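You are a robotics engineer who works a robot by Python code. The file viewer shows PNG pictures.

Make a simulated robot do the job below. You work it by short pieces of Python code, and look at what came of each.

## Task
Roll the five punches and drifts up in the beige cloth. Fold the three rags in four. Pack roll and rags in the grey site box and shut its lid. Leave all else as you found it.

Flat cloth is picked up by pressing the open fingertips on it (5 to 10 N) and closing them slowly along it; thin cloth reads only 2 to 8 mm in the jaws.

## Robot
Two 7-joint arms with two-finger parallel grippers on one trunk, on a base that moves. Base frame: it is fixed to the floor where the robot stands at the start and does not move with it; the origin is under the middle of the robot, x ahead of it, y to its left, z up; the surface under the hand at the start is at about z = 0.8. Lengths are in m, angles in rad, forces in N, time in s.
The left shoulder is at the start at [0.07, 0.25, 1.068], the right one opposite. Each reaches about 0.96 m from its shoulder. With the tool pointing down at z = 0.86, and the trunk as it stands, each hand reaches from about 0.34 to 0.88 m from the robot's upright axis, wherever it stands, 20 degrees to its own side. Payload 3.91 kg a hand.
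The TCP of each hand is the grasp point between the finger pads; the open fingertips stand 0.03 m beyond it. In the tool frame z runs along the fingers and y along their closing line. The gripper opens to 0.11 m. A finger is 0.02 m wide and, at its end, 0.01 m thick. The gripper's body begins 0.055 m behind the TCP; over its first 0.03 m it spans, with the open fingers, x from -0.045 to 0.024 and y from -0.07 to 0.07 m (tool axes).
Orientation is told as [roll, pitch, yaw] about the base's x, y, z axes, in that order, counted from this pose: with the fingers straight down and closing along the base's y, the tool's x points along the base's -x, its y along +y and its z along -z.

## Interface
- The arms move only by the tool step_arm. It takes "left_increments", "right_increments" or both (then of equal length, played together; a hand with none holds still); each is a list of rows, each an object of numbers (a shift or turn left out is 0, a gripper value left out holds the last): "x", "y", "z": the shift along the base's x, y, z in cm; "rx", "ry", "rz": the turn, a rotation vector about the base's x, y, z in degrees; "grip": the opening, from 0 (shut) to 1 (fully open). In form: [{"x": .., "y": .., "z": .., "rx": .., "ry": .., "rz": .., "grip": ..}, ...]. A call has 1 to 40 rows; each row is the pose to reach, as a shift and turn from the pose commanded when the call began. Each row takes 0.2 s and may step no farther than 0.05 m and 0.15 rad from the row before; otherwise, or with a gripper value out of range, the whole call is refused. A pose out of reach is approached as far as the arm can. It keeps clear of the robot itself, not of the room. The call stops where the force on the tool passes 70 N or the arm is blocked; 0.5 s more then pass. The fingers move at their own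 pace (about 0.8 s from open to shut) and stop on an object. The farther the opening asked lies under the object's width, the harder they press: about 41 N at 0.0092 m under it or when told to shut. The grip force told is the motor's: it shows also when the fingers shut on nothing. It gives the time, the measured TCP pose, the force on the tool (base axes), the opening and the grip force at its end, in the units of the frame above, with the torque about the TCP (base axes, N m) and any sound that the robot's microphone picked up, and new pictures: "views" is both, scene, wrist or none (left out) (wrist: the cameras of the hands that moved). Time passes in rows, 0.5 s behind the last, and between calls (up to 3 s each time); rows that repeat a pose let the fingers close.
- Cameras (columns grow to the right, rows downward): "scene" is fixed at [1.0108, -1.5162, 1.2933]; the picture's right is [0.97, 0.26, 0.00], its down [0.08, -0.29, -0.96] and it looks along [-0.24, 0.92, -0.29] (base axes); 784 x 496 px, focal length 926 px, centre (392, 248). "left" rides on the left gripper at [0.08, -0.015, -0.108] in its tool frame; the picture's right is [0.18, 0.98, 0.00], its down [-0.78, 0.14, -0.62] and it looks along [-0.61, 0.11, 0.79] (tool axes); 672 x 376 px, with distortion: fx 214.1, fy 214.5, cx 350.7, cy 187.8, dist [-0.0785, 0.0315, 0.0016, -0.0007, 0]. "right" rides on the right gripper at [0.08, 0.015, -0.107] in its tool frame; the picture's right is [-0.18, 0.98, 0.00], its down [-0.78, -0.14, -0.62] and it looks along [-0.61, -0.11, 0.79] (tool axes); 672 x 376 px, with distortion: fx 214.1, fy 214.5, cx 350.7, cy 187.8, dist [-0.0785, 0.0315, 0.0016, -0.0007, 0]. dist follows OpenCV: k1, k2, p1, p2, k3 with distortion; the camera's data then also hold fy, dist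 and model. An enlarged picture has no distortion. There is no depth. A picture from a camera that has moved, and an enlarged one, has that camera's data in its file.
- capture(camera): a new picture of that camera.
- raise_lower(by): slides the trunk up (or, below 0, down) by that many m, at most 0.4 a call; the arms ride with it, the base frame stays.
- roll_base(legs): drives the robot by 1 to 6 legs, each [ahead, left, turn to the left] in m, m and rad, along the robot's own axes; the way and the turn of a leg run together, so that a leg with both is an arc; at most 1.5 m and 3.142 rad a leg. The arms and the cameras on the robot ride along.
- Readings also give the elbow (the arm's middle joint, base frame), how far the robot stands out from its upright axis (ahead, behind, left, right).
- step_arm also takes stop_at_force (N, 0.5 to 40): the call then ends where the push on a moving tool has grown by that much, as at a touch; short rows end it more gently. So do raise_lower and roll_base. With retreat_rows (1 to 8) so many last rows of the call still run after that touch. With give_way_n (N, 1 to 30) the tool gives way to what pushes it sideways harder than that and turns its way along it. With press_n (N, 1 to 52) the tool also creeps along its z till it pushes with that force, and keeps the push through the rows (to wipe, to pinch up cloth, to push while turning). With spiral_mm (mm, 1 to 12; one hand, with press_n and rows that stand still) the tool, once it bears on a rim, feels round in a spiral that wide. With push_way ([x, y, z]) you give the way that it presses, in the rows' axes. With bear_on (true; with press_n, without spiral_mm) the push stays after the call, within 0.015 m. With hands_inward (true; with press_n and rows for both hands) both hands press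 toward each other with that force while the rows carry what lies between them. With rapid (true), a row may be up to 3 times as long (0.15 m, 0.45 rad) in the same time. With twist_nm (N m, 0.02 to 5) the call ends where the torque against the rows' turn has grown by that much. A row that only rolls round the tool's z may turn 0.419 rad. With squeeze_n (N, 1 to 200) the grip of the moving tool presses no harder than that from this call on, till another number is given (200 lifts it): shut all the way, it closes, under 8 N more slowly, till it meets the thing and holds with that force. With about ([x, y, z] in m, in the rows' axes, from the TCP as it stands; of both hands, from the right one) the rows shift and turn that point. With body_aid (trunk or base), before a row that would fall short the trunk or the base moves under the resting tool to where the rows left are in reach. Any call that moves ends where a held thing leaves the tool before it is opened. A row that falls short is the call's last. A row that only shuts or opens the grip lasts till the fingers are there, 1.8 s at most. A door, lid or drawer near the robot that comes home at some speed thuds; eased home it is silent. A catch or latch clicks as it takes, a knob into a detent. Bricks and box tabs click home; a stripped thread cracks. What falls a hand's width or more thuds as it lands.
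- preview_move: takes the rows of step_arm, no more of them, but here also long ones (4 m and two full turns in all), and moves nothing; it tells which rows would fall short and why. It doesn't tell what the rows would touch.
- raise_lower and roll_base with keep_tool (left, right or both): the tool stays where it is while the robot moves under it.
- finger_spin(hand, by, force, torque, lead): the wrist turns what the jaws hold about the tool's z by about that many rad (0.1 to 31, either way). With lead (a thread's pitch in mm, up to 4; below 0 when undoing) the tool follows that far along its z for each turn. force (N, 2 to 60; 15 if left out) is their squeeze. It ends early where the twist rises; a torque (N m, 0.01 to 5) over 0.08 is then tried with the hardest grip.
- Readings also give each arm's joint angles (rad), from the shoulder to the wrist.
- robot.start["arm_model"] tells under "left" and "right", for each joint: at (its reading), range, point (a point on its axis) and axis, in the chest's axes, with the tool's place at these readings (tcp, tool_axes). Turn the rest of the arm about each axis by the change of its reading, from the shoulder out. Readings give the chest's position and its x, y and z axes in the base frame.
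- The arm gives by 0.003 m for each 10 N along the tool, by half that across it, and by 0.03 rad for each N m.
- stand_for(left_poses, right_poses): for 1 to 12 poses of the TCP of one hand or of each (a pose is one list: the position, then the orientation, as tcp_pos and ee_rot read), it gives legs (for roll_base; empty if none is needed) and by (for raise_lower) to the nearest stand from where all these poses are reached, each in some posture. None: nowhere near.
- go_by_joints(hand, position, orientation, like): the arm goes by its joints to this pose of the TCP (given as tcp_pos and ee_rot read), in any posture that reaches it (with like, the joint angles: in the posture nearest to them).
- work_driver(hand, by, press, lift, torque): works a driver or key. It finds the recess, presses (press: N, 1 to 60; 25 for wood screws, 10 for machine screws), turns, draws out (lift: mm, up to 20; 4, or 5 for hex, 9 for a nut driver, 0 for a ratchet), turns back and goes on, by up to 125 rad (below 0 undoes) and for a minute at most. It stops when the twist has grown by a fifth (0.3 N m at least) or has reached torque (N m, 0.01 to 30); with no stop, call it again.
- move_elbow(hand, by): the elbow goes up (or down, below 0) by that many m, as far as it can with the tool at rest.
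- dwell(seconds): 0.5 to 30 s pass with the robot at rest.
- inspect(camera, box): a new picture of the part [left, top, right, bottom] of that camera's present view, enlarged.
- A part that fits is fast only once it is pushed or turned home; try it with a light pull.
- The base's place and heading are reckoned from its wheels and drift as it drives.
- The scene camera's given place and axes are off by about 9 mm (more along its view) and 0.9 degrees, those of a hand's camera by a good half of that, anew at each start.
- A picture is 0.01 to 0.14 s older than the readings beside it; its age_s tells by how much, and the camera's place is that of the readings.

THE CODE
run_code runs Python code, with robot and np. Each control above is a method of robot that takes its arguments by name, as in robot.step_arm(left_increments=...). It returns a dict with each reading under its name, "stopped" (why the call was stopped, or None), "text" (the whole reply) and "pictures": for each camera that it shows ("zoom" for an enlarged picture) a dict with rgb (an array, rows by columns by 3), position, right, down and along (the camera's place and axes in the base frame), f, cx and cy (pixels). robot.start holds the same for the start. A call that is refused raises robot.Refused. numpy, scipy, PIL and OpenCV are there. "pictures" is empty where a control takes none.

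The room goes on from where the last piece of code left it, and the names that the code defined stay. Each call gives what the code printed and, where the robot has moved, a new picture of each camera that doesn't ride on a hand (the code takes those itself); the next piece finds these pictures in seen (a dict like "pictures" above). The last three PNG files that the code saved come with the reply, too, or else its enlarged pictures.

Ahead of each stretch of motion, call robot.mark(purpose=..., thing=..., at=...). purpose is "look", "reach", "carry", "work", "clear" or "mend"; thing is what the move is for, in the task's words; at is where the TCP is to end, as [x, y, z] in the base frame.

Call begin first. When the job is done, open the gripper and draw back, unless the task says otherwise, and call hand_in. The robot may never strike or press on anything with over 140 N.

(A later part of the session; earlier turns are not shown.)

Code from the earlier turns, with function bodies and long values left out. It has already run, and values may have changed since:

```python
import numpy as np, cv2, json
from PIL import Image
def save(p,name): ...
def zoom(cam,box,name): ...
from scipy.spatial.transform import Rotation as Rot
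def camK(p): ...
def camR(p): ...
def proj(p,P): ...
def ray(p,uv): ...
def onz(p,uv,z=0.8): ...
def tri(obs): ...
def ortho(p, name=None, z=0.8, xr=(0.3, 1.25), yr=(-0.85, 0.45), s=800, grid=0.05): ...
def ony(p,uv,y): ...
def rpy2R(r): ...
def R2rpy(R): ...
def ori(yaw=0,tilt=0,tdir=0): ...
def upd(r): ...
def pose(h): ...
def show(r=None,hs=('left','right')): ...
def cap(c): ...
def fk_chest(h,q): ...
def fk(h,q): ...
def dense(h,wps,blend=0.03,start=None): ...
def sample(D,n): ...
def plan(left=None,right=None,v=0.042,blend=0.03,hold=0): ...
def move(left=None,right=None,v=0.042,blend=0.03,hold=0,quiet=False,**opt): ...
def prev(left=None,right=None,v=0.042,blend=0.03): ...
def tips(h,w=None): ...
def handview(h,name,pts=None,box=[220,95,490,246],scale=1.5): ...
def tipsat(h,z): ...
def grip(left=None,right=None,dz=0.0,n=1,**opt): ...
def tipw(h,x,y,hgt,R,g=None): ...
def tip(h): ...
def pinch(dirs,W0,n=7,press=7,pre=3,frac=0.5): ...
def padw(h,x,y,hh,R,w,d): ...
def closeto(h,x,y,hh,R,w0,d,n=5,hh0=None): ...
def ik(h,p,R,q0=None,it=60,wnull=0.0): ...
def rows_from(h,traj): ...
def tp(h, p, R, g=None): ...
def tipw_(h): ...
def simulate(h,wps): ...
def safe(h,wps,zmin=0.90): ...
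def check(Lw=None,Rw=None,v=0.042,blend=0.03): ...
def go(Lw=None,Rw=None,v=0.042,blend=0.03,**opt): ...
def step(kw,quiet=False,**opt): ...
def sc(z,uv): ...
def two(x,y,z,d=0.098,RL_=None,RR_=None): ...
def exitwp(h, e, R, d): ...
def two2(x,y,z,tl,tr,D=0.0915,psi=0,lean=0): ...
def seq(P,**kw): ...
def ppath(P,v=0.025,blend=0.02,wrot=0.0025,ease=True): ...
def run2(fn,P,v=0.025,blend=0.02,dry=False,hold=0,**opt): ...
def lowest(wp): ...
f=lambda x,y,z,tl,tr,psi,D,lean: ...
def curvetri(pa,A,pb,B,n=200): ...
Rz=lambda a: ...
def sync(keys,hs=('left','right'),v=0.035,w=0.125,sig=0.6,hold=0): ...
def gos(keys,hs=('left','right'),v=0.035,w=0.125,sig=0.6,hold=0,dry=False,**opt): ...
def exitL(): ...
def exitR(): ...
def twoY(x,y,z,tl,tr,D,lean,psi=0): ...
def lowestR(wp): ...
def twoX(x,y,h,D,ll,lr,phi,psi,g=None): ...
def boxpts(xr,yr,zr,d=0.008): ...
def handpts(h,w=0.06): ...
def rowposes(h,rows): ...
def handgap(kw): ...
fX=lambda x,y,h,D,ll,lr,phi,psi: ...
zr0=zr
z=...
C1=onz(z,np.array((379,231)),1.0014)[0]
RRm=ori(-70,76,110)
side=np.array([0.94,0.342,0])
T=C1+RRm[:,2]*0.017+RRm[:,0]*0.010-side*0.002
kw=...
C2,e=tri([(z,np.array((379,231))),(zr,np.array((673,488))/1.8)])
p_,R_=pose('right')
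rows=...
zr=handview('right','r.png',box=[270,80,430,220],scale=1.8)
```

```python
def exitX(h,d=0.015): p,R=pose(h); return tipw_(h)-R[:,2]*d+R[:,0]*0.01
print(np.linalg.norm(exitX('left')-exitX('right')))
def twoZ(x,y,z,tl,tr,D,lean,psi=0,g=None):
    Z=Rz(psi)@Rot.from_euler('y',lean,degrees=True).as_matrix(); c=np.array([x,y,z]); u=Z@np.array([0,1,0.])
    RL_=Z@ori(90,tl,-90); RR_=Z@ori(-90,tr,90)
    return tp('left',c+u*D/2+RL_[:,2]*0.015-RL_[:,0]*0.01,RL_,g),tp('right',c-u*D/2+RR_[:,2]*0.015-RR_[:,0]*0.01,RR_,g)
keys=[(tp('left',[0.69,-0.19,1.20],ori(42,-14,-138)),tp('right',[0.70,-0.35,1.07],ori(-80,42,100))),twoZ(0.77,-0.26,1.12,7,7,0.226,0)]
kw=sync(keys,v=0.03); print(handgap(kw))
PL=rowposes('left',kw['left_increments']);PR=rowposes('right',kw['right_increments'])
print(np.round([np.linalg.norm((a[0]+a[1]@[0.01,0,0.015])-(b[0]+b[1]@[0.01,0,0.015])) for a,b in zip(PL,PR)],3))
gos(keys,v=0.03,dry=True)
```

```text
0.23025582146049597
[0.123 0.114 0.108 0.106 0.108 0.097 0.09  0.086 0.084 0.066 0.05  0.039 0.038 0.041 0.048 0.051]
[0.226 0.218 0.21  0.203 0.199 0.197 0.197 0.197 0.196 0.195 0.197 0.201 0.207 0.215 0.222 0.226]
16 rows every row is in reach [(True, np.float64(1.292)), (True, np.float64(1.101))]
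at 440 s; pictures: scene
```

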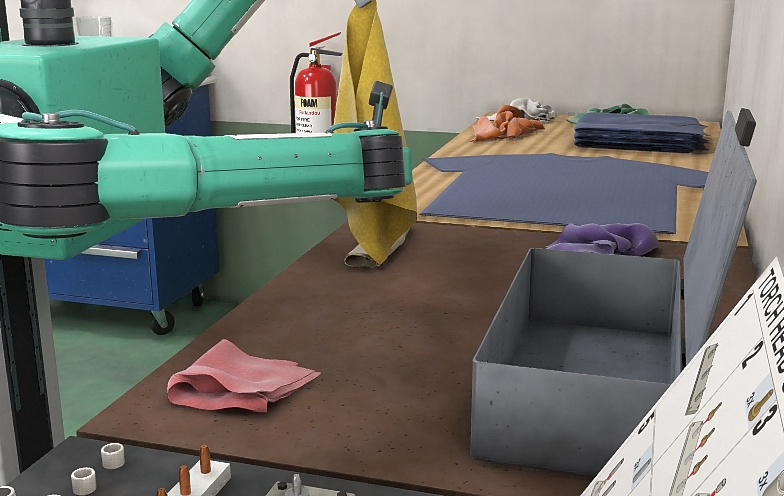

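```python
keys[1]=twoZ(0.77,-0.26,1.12,7,7,0.232,0)
robot.mark(purpose='work',thing='yellow rag',at=[float(v) for v in keys[-1][0][0]])
r=gos(keys,v=0.03)
```

```text
t 444.8 stopped: None
  left pos [0.7702, -0.1328, 1.134] rot [-0.2  6.7 89.7] F [0.0, 0.2, 0.4] w 0.0019 gf 40.8 q [2.231, 0.407, -2.026, 1.253, -0.874, 1.539, -0.85]
  right pos [0.7715, -0.3879, 1.1339] rot [  0.3   7.2 -89.8] F [0.0, 1.1, -0.3] w 0.0019 gf 41.1 q [2.299, 0.328, -2.171, 1.234, -0.737, 1.463, -0.899]
at 445 s; pictures: scene
```

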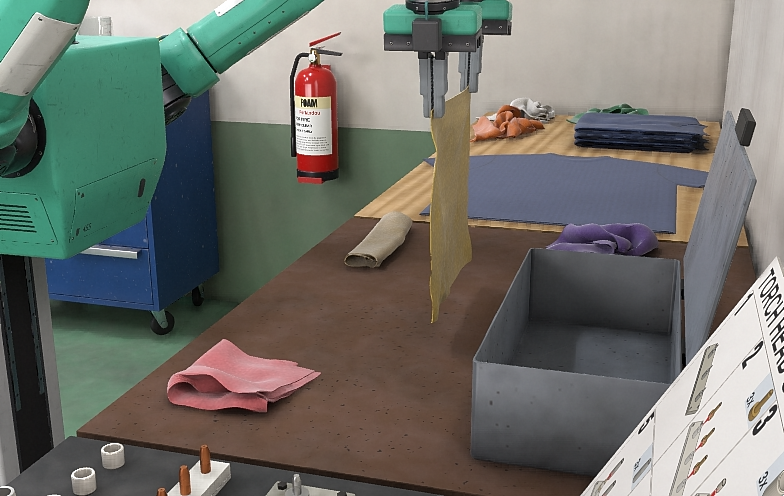

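```python
zs=zoom('scene',[330,30,560,330],'s.png')
pl=cap('left'); Image.fromarray(pl['rgb']).resize((1344,752),Image.LANCZOS).save('l.png')
pr=cap('right'); Image.fromarray(pr['rgb']).resize((1344,752),Image.LANCZOS).save('r.png')
```

```text
at 446 s; pictures: s.png, l.png, r.png
```

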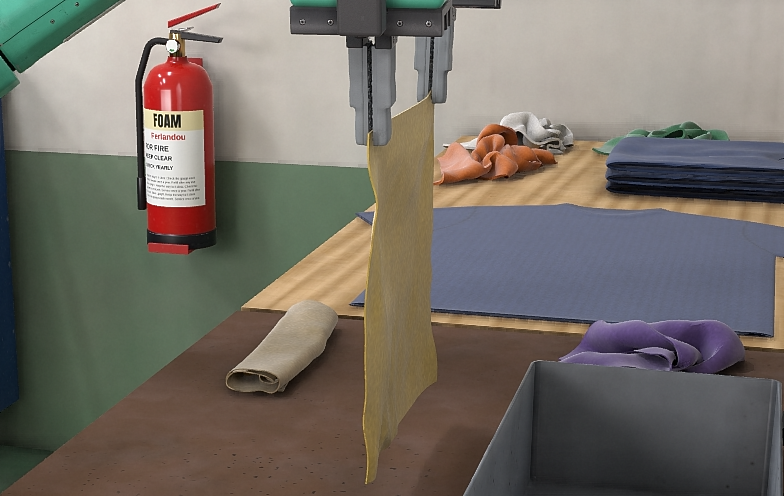

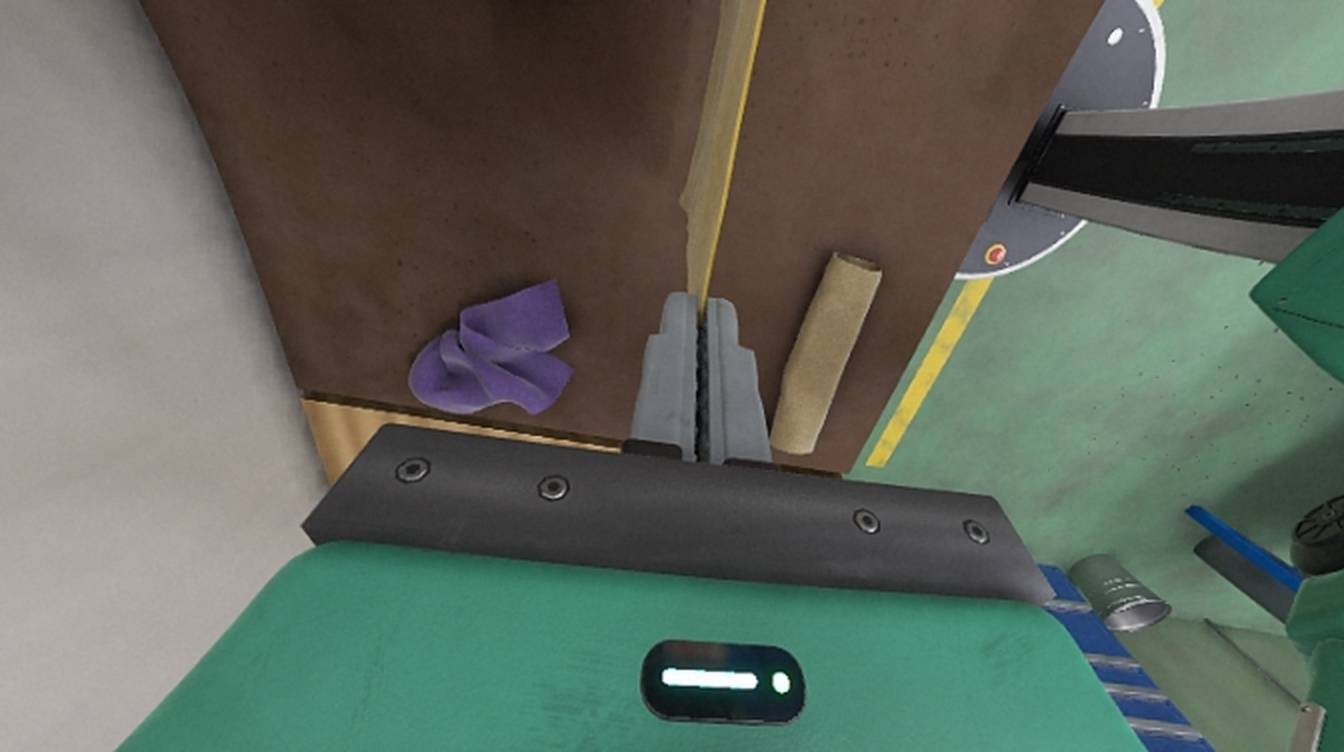

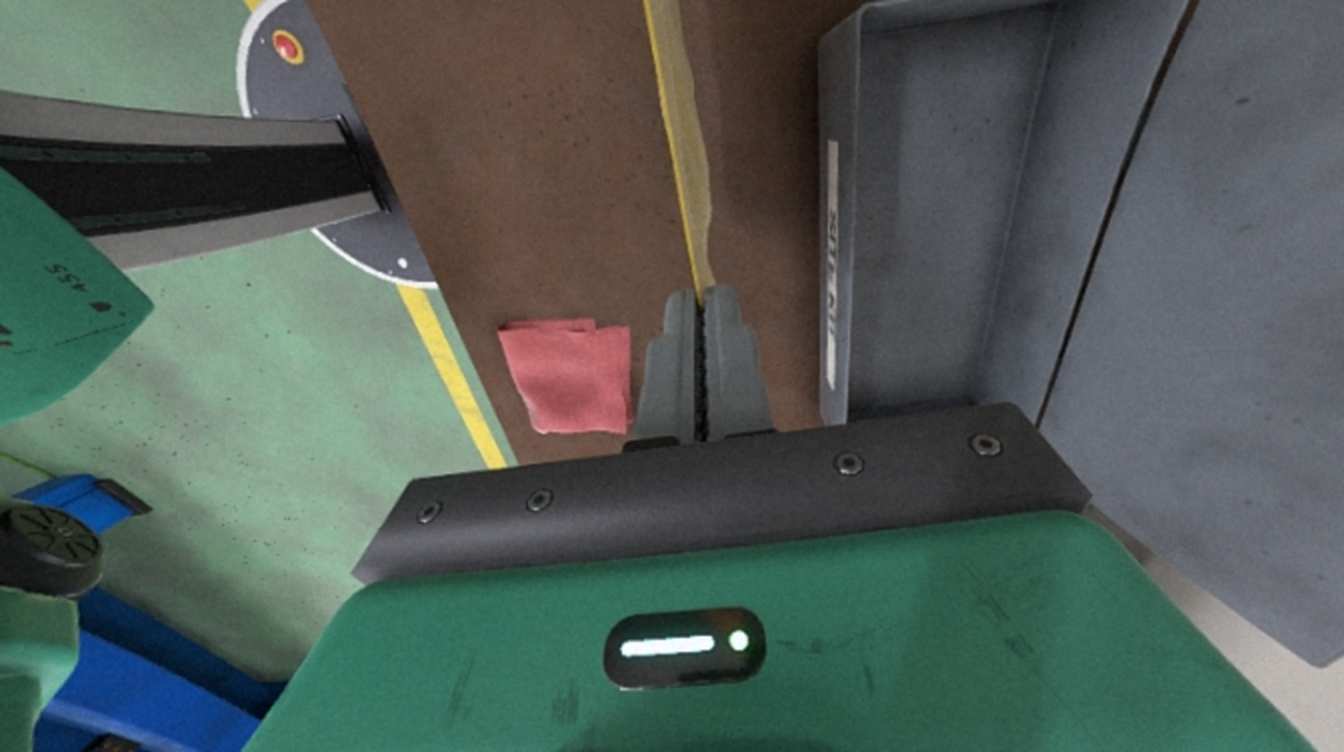

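```python
P=[(0.77,-0.26,1.12,7,7,0.232,0),(0.755,-0.26,1.06,7,7,0.233,0),(0.645,-0.26,0.97,7,7,0.233,0),(0.515,-0.26,0.933,7,7,0.233,0)]
robot.mark(purpose='work',thing='yellow rag',at=[float(v) for v in twoZ(*P[-1])[0][0]])
r=run2(twoZ,P,v=0.022)
zs=zoom('scene',[150,170,450,400],'s.png')
pl=cap('left'); pr=cap('right')
a=ortho(pl,None,0.802,(0.45,0.78),(-0.45,-0.08),s=1600); b=ortho(pr,None,0.802,(0.45,0.78),(-0.45,-0.08),s=1600)
Image.fromarray(np.hstack([a,b])).save('o.png')
```

```text
t 450.2 stopped: None
  left pos [0.5143, -0.1318, 0.947] rot [ 0.1  7.2 90.4] F [0.1, -2.1, 0.4] w 0.0019 gf 41.1 q [2.32, 0.679, -2.201, 2.297, -1.159, 1.021, -0.227]
  right pos [0.5139, -0.3882, 0.9462] rot [ -0.3   7.3 -89.8] F [0.0, 3.3, -0.3] w 0.0019 gf 41.0 q [2.358, 0.592, -2.239, 2.279, -1.107, 0.946, -0.241]
at 450 s; pictures: scene, s.png, o.png
```

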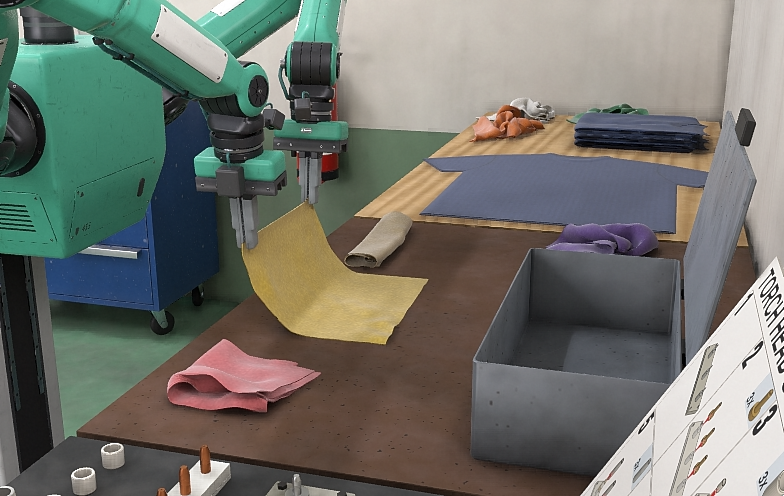

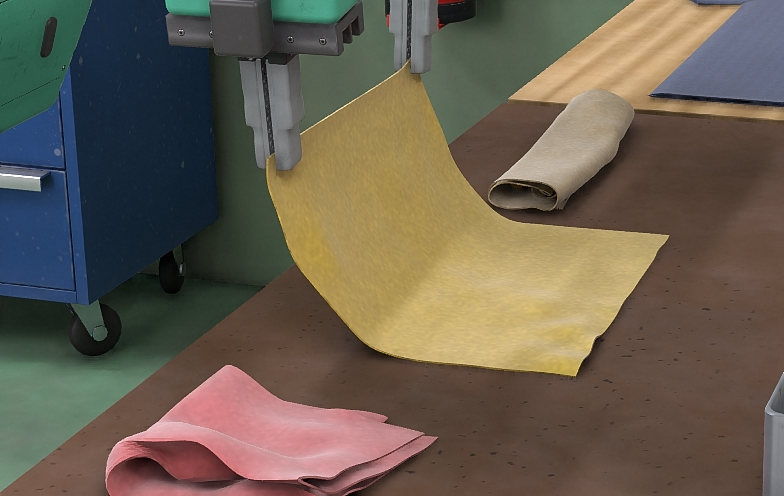

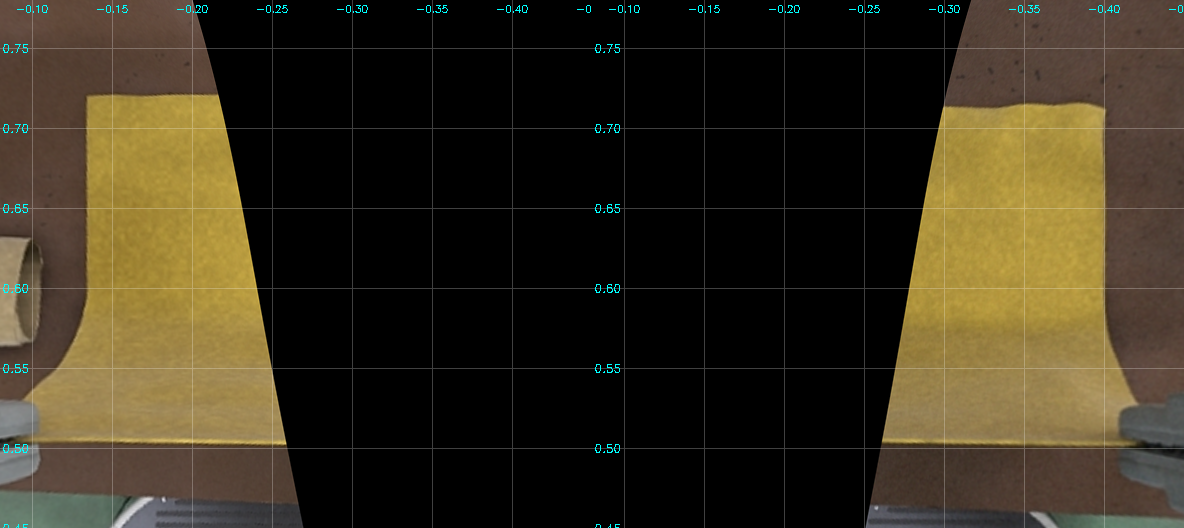

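```python
P=[(0.515,-0.26,0.933,7,7,0.233,0),(0.595,-0.262,0.93,7,7,0.232,8),(0.665,-0.264,0.89,7,7,0.232,22),(0.70,-0.264,0.835,7,7,0.232,36)]
print(lowest(twoZ(*P[-1])[1]),lowest(twoZ(*P[-1])[0]))
robot.mark(purpose='work',thing='yellow rag',at=[float(v) for v in twoZ(*P[-1])[0][0]])
r=run2(twoZ,P,v=0.018)
zs=zoom('scene',[240,210,480,380],'s.png')
pl=cap('left'); pr=cap('right')
a=ortho(pl,None,0.803,(0.5,0.8),(-0.45,-0.08),s=1600); b=ortho(pr,None,0.803,(0.5,0.8),(-0.45,-0.08),s=1600)
Image.fromarray(np.hstack([a,b])).save('o.png')
```

```text
[0.845 0.884 0.814] [0.845 0.884 0.814]
t 454.1 stopped: None
  left pos [0.7087, -0.1361, 0.8454] rot [36.   5.4 94. ] F [-0.1, 0.8, 1.0] w 0.0019 gf 41.1 q [1.77, 0.367, -2.14, 1.241, -0.709, 1.578, -0.881]
  right pos [0.7083, -0.3921, 0.8464] rot [-35.8   5.3 -94.3] F [0.0, 1.2, -0.1] w 0.0019 gf 40.7 q [1.791, 0.332, -2.178, 1.234, -0.668, 1.555, -0.887]
at 454 s; pictures: scene, s.png, o.png
```

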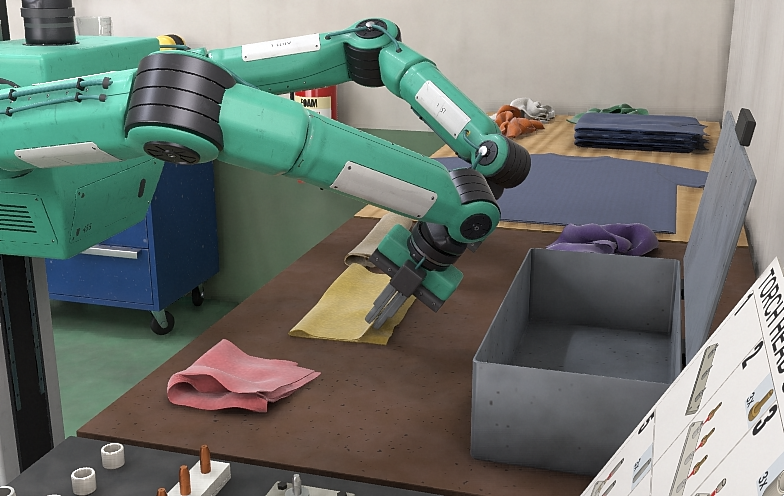

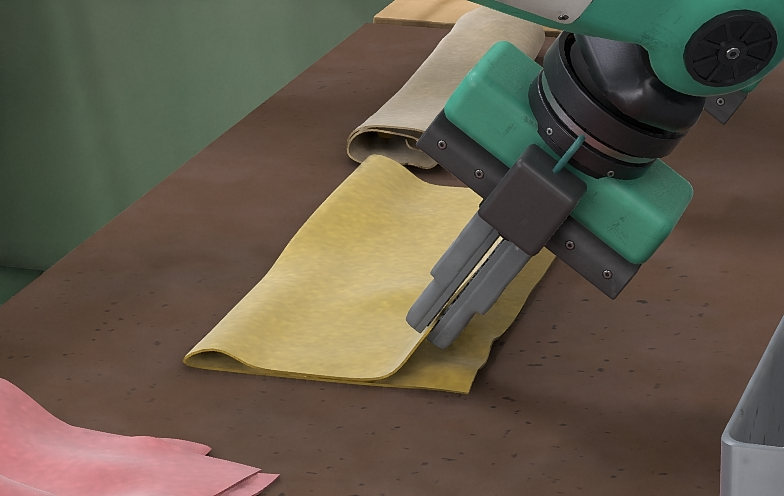

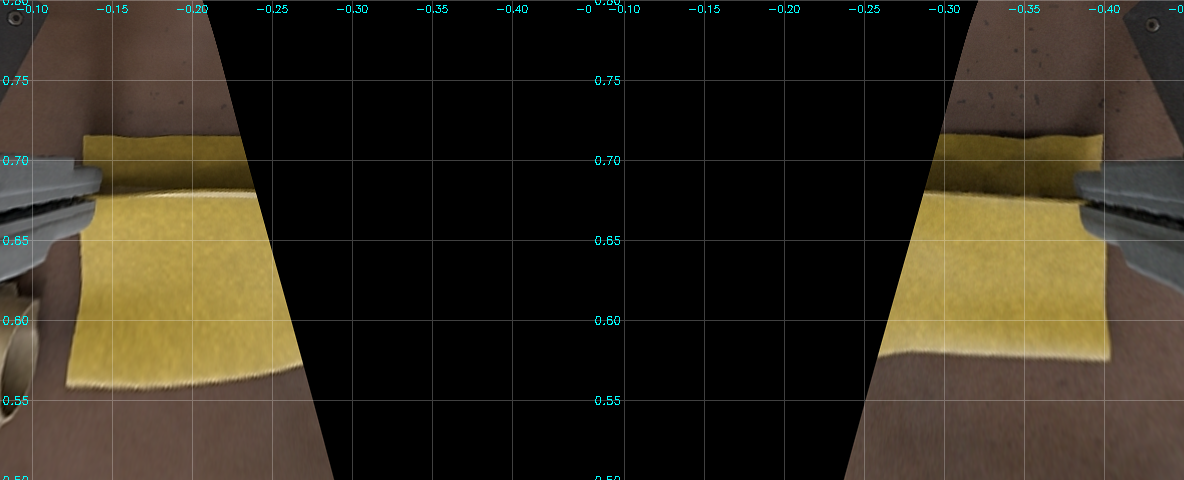

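```python
pl_,Rl_=pose('left'); pr_,Rr_=pose('right')
k0=((pl_+[0.001,0,0.003],Rl_,0.018),(pr_+[0.001,0,0.003],Rr_,0.018))
k1=((pl_+[0.004,0.03,0.008],Rl_,0.02),(pr_+[0.004,-0.03,0.008],Rr_,0.02))
k1b=(tipw('left',0.69,-0.115,0.07,ori(70,18,-160),0.04),tipw('right',0.72,-0.41,0.07,ori(-110,22,160),0.04))
k2=(tipw('left',0.62,-0.17,0.08,ori(25,10,-30),0.06),tipw('right',0.72,-0.36,0.08,ori(-158,14,170),0.06))
k3=twoX(0.648,-0.266,0.04,0.10,11,10,0,0,0.062)
kw=sync([k0,k1,k1b,k2,k3]); 
k_={'left_increments':rows_from('left',[k0[0]]*2),'right_increments':rows_from('right',[k0[1]]*2)}
for k in kw: kw[k]=k_[k]+kw[k]
t=robot.preview_move(**kw)['text']; print(t,handgap(kw))
if 'every row' in t and handgap(kw).min()>0.018:
    robot.mark(purpose='reach',thing='yellow rag',at=[float(v) for v in k3[0][0]])
    r=step(kw)
    zs=zoom('scene',[240,220,460,380],'s.png')
    pl=cap('left'); pr=cap('right')
    a=ortho(pl,None,0.804,(0.52,0.76),(-0.44,-0.09),s=1700); b=ortho(pr,None,0.804,(0.52,0.76),(-0.44,-0.09),s=1700)
    Image.fromarray(np.hstack([a,b])).save('o.png')
```

```text
every row is in reach [0.057 0.057 0.074 0.103 0.11  0.107 0.113 0.126 0.141 0.129 0.13  0.123 0.111 0.109 0.1   0.069 0.054 0.04  0.024 0.025]
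t 458.6 stopped: None
  left pos [0.5922, -0.2657, 0.8723] rot [  0.2 -11.   -0.3] F [0.3, 0.3, 0.7] w 0.0629 gf 0.0 q [1.993, 0.26, -2.04, 2.0, -1.531, 1.114, -1.464]
  right pos [0.7031, -0.2656, 0.8669] rot [  -0.3  -10.4 -179.8] F [-0.3, 0.7, -0.3] w 0.0629 gf 0.0 q [1.97, 0.101, -2.222, 1.407, -0.85, 1.189, 0.96]
at 459 s; pictures: scene, s.png, o.png
```

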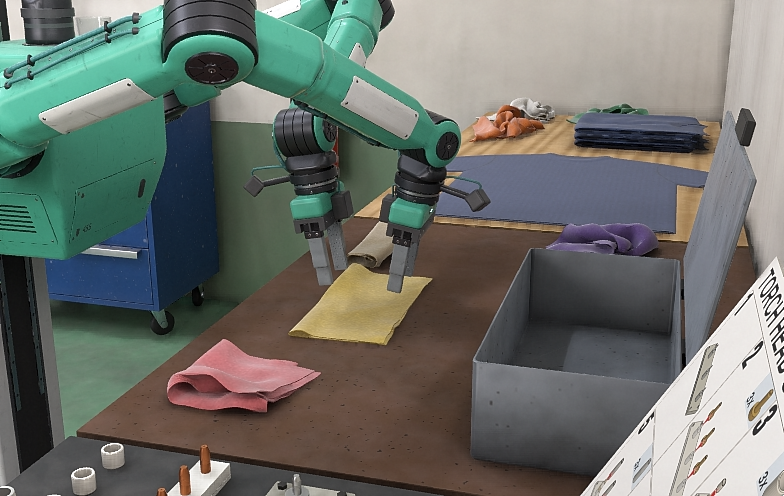

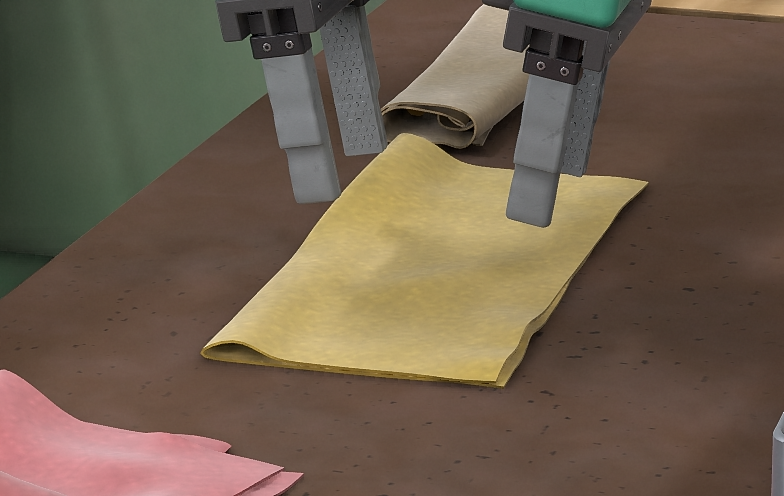

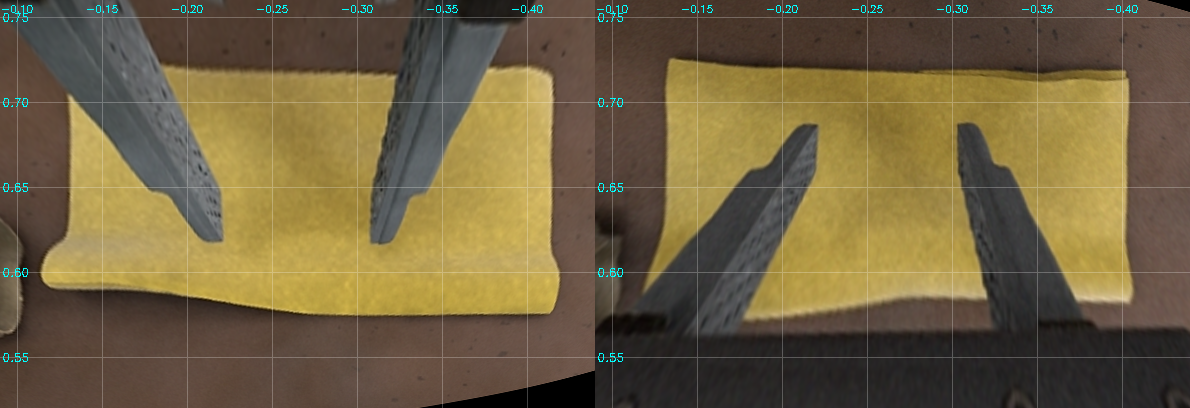

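```python
k=(tipw('left',0.600,-0.270,0.007,ori(0,11,0),0.062),tipw('right',0.697,-0.267,0.007,ori(-180,10,180),0.062))
kw=sync([k],v=0.02); assert handgap(kw).min()>0.015
r=step(kw,quiet=True)
robot.mark(purpose='work',thing='yellow rag',at=[float(v) for v in k[0][0]])
r=pinch({'left':(0,1),'right':(0,1)},0.062,n=5,press=7,frac=0)
zs=zoom('scene',[250,220,450,370],'s.png')
zl=handview('left','l.png',box=[220,80,480,226],scale=1.6)
zr=handview('right','r.png',box=[220,80,480,226],scale=1.6)
```

```text
t 473.1 stopped: None
  left pos [0.5948, -0.2699, 0.8351] rot [ -0.4 -11.1   0.2] F [0.9, -0.3, 5.7] w 0.004 gf 41.0 q [1.932, 0.232, -2.086, 1.977, -1.609, 1.066, -1.422]
  right pos [0.7014, -0.2669, 0.8322] rot [ -0.1  -9.5 179.6] F [1.1, 1.0, 8.0] w 0.0068 gf 11.8 q [1.923, 0.093, -2.248, 1.414, -0.895, 1.127, 0.986]
at 473 s; pictures: scene, s.png, l.png, r.png
```

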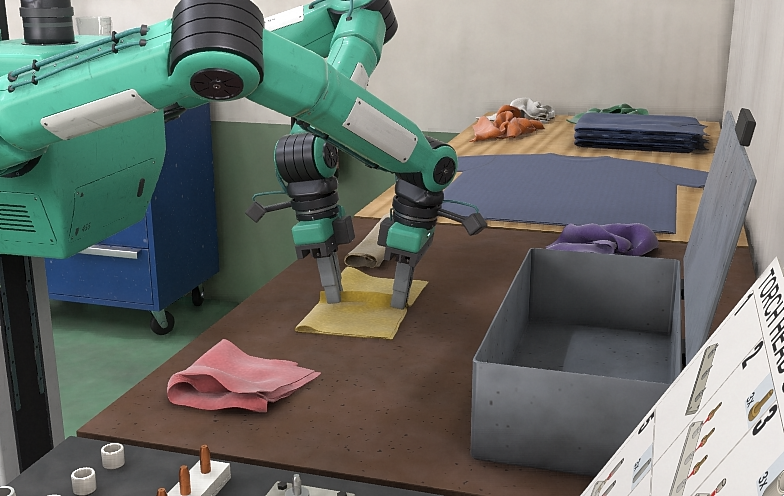

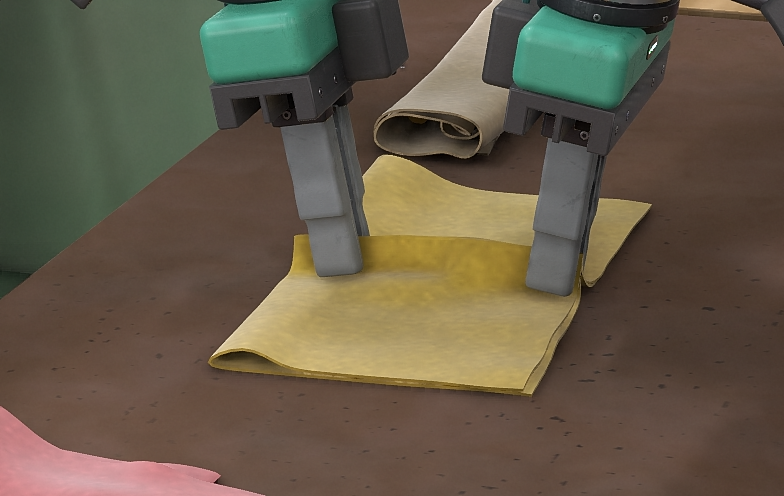

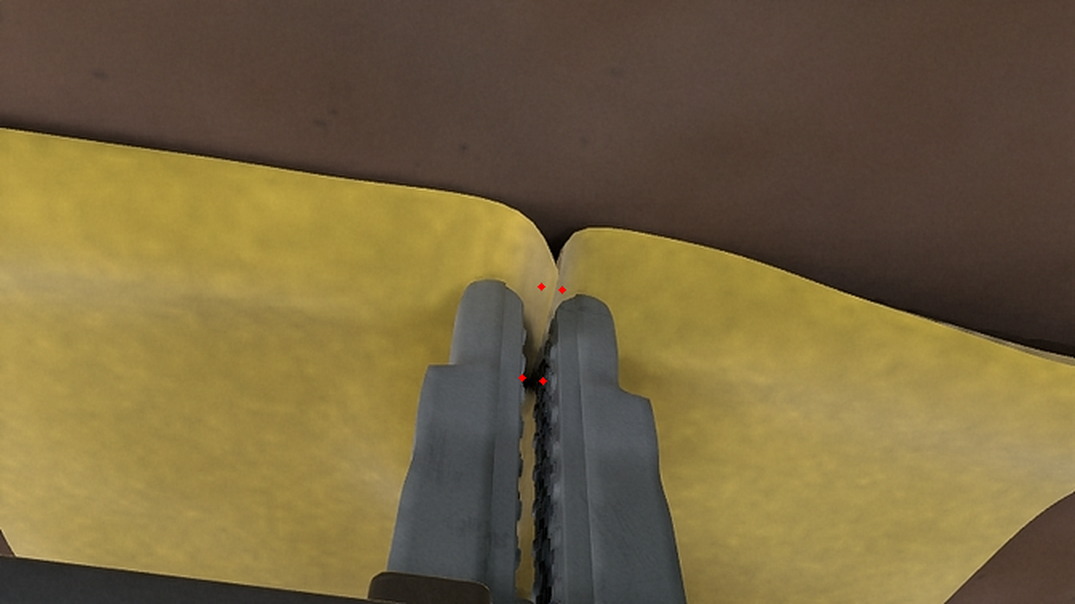

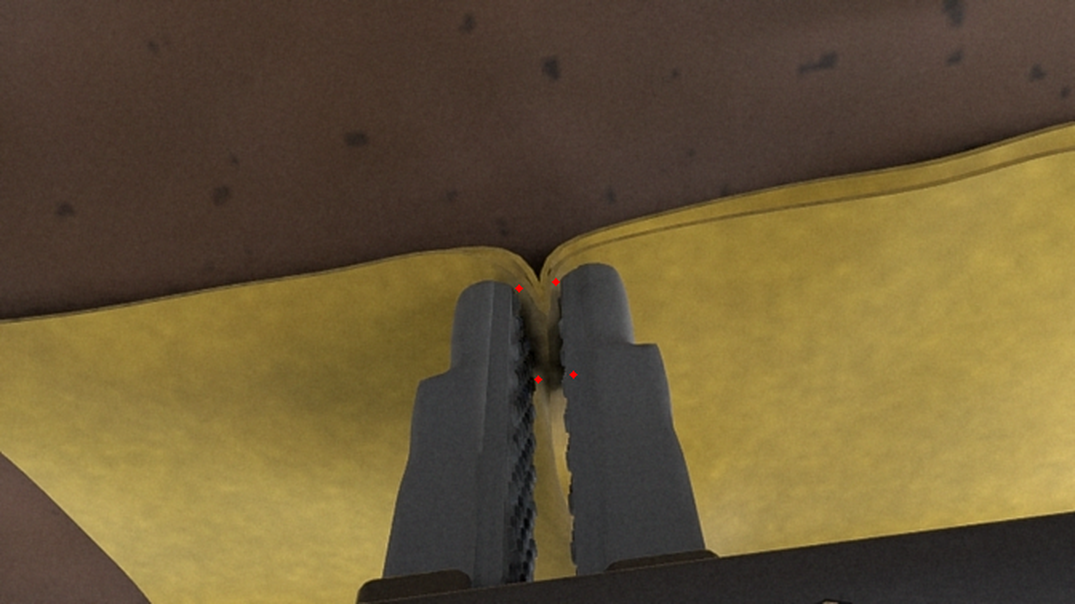

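```python
r=step({'left_increments':[dict(z=0.2,grip=0),dict(z=1.2,grip=0),dict(z=2.8,grip=0),dict(z=4,grip=0)],'right_increments':[dict(z=0.2,grip=0),dict(z=1.2,grip=0),dict(z=2.8,grip=0),dict(z=4,grip=0)]})
zs=zoom('scene',[280,230,440,350],'s.png')
zr=handview('right','r.png',box=[220,60,480,226],scale=1.6)
```

```text
t 475.1 stopped: None
  left pos [0.5953, -0.2701, 0.8715] rot [ -0.2 -11.    0.2] F [0.3, 0.5, 0.2] w 0.004 gf 41.0 q [1.983, 0.255, -2.033, 1.986, -1.534, 1.114, -1.463]
  right pos [0.7012, -0.2669, 0.8687] rot [  0.   -9.7 179.7] F [0.0, 0.7, -0.2] w 0.0068 gf 11.5 q [1.974, 0.108, -2.217, 1.424, -0.869, 1.183, 0.984]
at 475 s; pictures: scene, s.png, r.png
```

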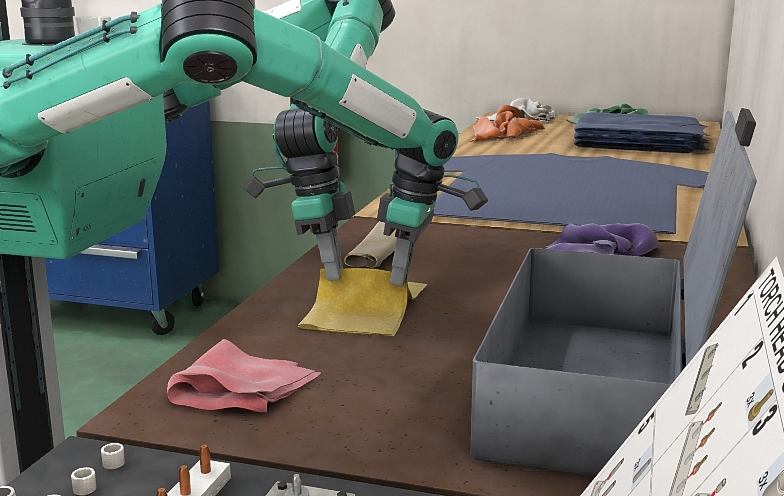

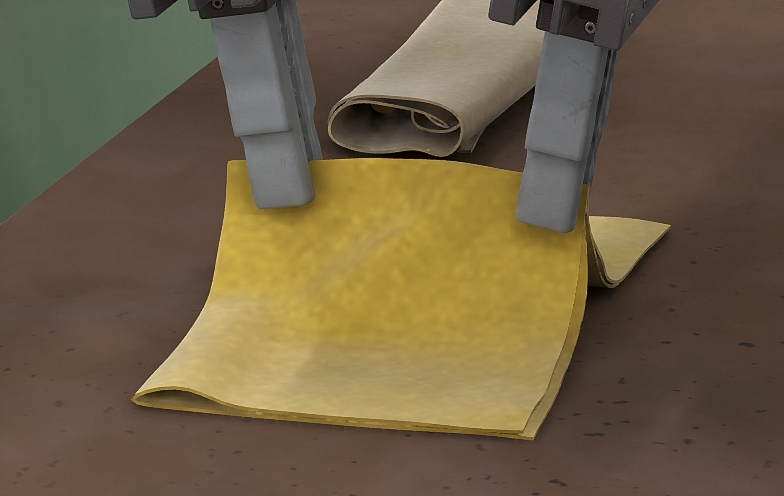

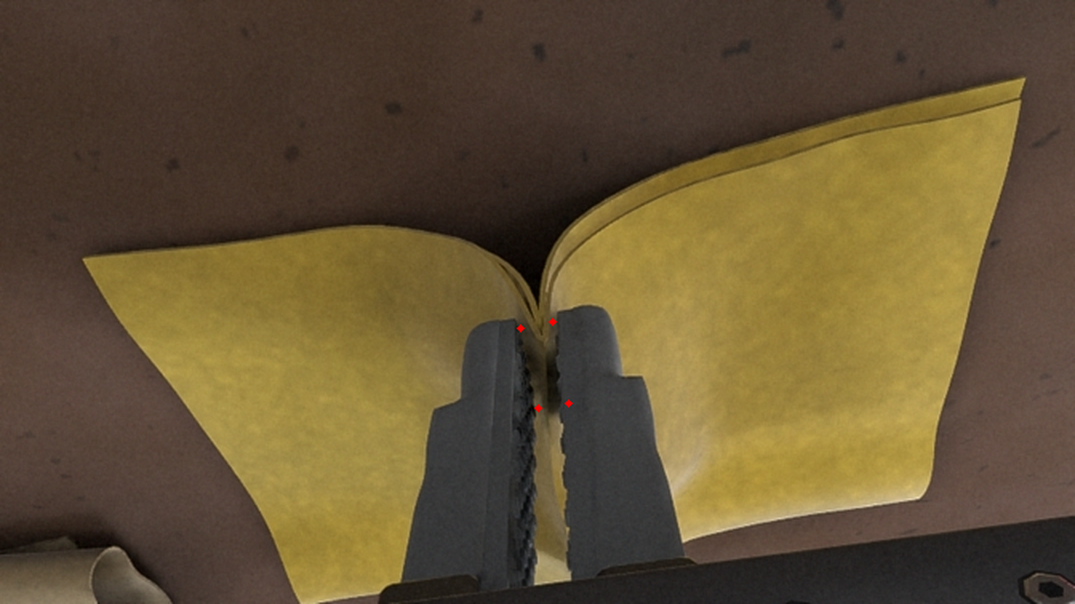

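```python
def boxgap(kw,BX=(0.878,1.08,-0.675,-0.28,0.913)):
    out=[]
    for h in('left','right'):
        if h+'_increments' not in kw: continue
        A=handpts(h,0.02); g=[]
        for p,R in rowposes(h,kw[h+'_increments']):
            X=A@R.T+p; d=np.stack([np.maximum(np.maximum(BX[0]-X[:,0],X[:,0]-BX[1]),0),np.maximum(np.maximum(BX[2]-X[:,1],X[:,1]-BX[3]),0),np.maximum(X[:,2]-BX[4],0)],1)
            g.append(np.linalg.norm(d,axis=1).min())
        out.append(round(min(g),3))
    return out
def kw2(fn,P,v=0.025,blend=0.02):
    W=[fn(*p) for p in ppath(P,v,blend)]
    return {'left_increments':rows_from('left',[w[0] for w in W]),'right_increments':rows_from('right',[w[1] for w in W])}
for xc,ye,phi in[(0.70,-0.495,-30),(0.69,-0.49,-30),(0.69,-0.49,-36)]:
    P=[(0.6485,-0.2685,0.04,0.097,11,10,0,0),(0.655,-0.275,0.135,0.097,11,10,0,0),(xc,-0.335,0.13,0.097,11,10,0,0),(xc,-0.42,0.055,0.097,11,10,phi/2,0),(xc,ye,0.018,0.097,11,10,phi,0)]
    kw=kw2(fX,P,v=0.02); print(boxgap(kw),handgap(kw).min(),robot.preview_move(**kw)['text'][:300],[lowest(w) for w in fX(*P[-1])])
```

```text
[np.float64(0.19), np.float64(0.0)] 0.022 left hand would fall short: row 18, 19, 20 (row 18: joint 2 at its end (1 is at the shoulder); short by 0.007 m and 0.017 rad; no clear posture reaches the last pose from here; it does with the base 0.0 m ahead and -0.1 to the left; it does with the tool turned by [-0.262, 0.017, -0.035] rad about t [array([0.853, 0.909, 0.812]), array([0.85 , 0.905, 0.809])]
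[np.float64(0.2), np.float64(0.002)] 0.022 left hand would fall short: row 18, 19, 20 (row 18: joint 2 at its end (1 is at the shoulder); short by 0.004 m and 0.017 rad; no clear posture reaches the last pose from here; it does with the base -0.071 m ahead and -0.071 to the left; it does with the tool turned by [-0.262, 0.017, -0.035] rad ab [array([0.853, 0.909, 0.812]), array([0.85 , 0.905, 0.809])]
[np.float64(0.2), np.float64(0.001)] 0.022 left hand would fall short: row 18, 19, 20 (row 18: joint 2 at its end (1 is at the shoulder); short by 0.015 m and 0.052 rad; no clear posture reaches the last pose from here; it does with the base 0.0 m ahead and -0.1 to the left; it does with the tool turned by [-0.506, 0.052, -0.087] rad about t [array([0.843, 0.9  , 0.812]), array([0.839, 0.896, 0.808])]
at 475 s; pictures: scene
```

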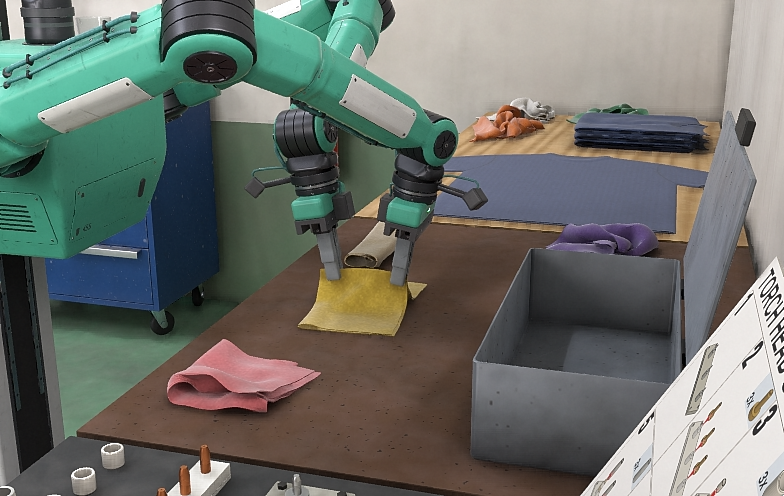

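```python
for xc,ys,ye,phi in[(0.59,-0.31,-0.465,-28),(0.62,-0.31,-0.465,-24),(0.59,-0.485,-0.33,34),(0.57,-0.485,-0.33,34)]:
    P=[(0.6485,-0.2685,0.04,0.097,11,10,0,0),(0.645,-0.275,0.135,0.097,11,10,0,0),(xc,ys,0.135,0.097,11,10,0,0),(xc,ys+(ye-ys)*0.55,0.055,0.097,11,10,phi/2,0),(xc,ye,0.018,0.097,11,10,phi,0)]
    kw=kw2(fX,P,v=0.02); print(boxgap(kw),handgap(kw).min(),robot.preview_move(**kw)['text'][:200],safe('left',[fX(*p)[0] for p in P[1:]])[:2],safe('right',[fX(*p)[1] for p in P[1:]])[:2])
```

```text
[np.float64(0.244), np.float64(0.063)] 0.022 every row is in reach (True, np.float64(1.076)) (True, np.float64(1.155))
[np.float64(0.244), np.float64(0.063)] 0.022 every row is in reach (True, np.float64(1.119)) (True, np.float64(1.161))
[np.float64(0.244), np.float64(0.064)] 0.022 every row is in reach (True, np.float64(1.162)) (True, np.float64(1.221))
[np.float64(0.244), np.float64(0.063)] 0.022 every row is in reach (True, np.float64(1.165)) (True, np.float64(1.221))
at 475 s; pictures: scene
```

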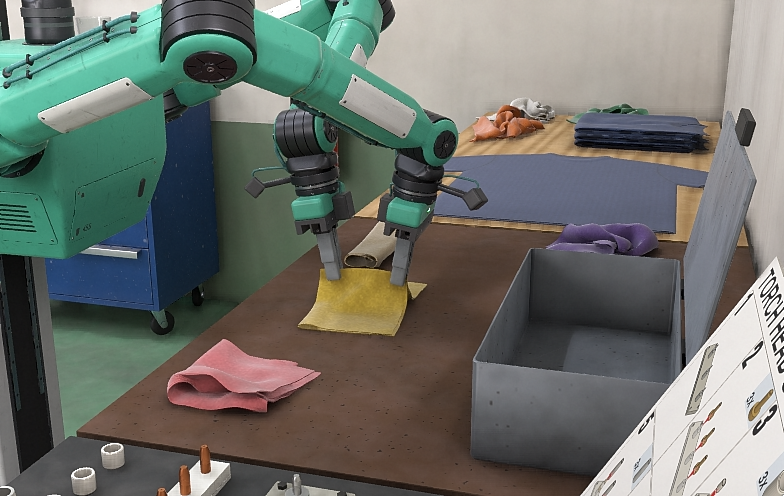

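```python
P=[(0.6485,-0.2685,0.04,0.097,11,10,0,0),(0.64,-0.27,0.125,0.097,11,10,0,0),(0.595,-0.285,0.14,0.097,11,10,0,0)]
r=run2(fX,P,v=0.02)
zs=zoom('scene',[220,170,420,350],'s.png')
zl=handview('left','l.png',box=[220,20,480,226],scale=1.5)
zr=handview('right','r.png',box=[220,20,480,226],scale=1.5)
```

```text
t 477.4 stopped: None
  left pos [0.5417, -0.2851, 0.9712] rot [  0.2 -10.8   0.1] F [0.3, 0.5, 0.0] w 0.004 gf 40.3 q [2.154, 0.257, -1.88, 2.065, -1.318, 1.225, -1.435]
  right pos [0.6491, -0.2854, 0.9682] rot [   0.1  -10.3 -179.8] F [0.0, 0.8, -0.4] w 0.0068 gf 11.4 q [2.169, 0.209, -2.154, 1.613, -0.791, 1.267, 1.04]
at 479 s; pictures: scene, s.png, l.png, r.png
```

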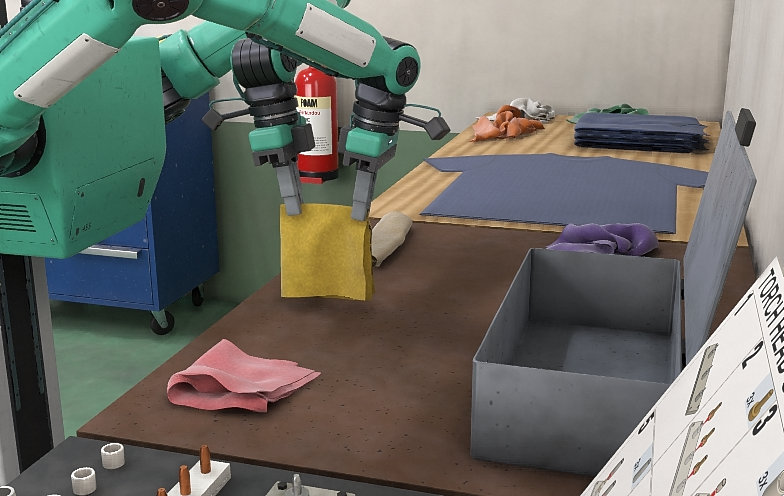

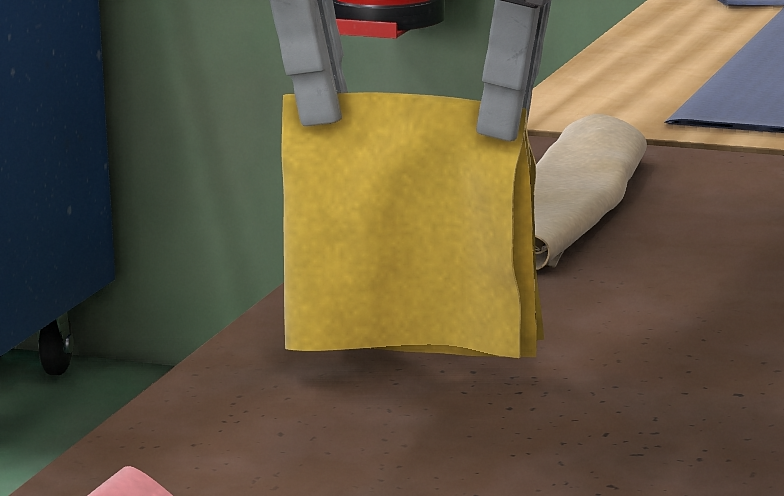

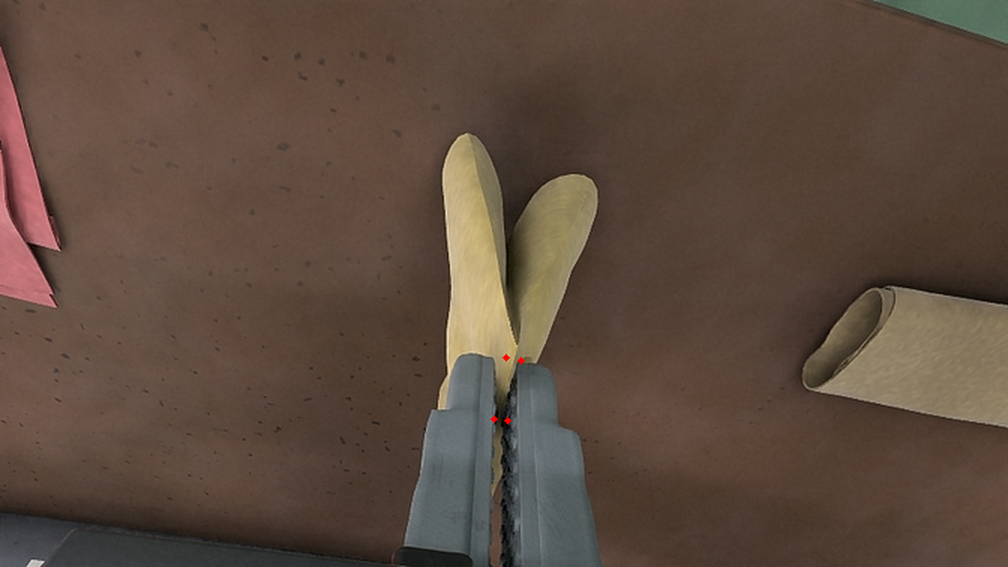

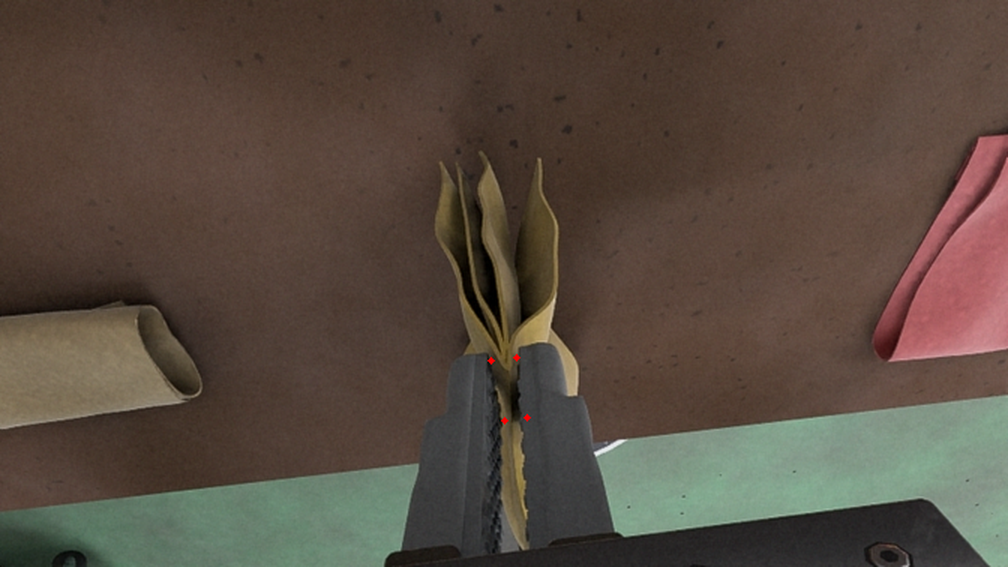

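```python
P=[(0.595,-0.285,0.14,0.097,11,10,0,0),(0.59,-0.305,0.118,0.097,11,10,-2,0),(0.59,-0.39,0.062,0.097,11,10,-15,0),(0.59,-0.455,0.018,0.097,11,10,-28,0)]
robot.mark(purpose='carry',thing='yellow rag',at=[float(v) for v in fX(*P[-1])[0][0]])
r=run2(fX,P,v=0.018)
zs=zoom('scene',[170,240,390,400],'s.png')
zl=handview('left','l.png',box=[220,20,560,246],scale=1.5)
zr=handview('right','r.png',box=[130,20,480,246],scale=1.5)
```

```text
t 483.1 stopped: None
  left pos [0.5351, -0.4684, 0.847] rot [28.4 -9.8 -5.5] F [0.9, 0.2, 0.1] w 0.004 gf 40.3 q [1.662, -0.405, -1.805, 1.356, -1.553, 1.833, -1.459]
  right pos [0.6436, -0.4686, 0.8415] rot [ -28.4   -8.7 -175.2] F [-0.1, 0.6, -0.1] w 0.0065 gf 10.2 q [1.88, 0.85, -2.154, 1.824, -0.916, 0.979, 0.586]
at 483 s; pictures: scene, s.png, l.png, r.png
```

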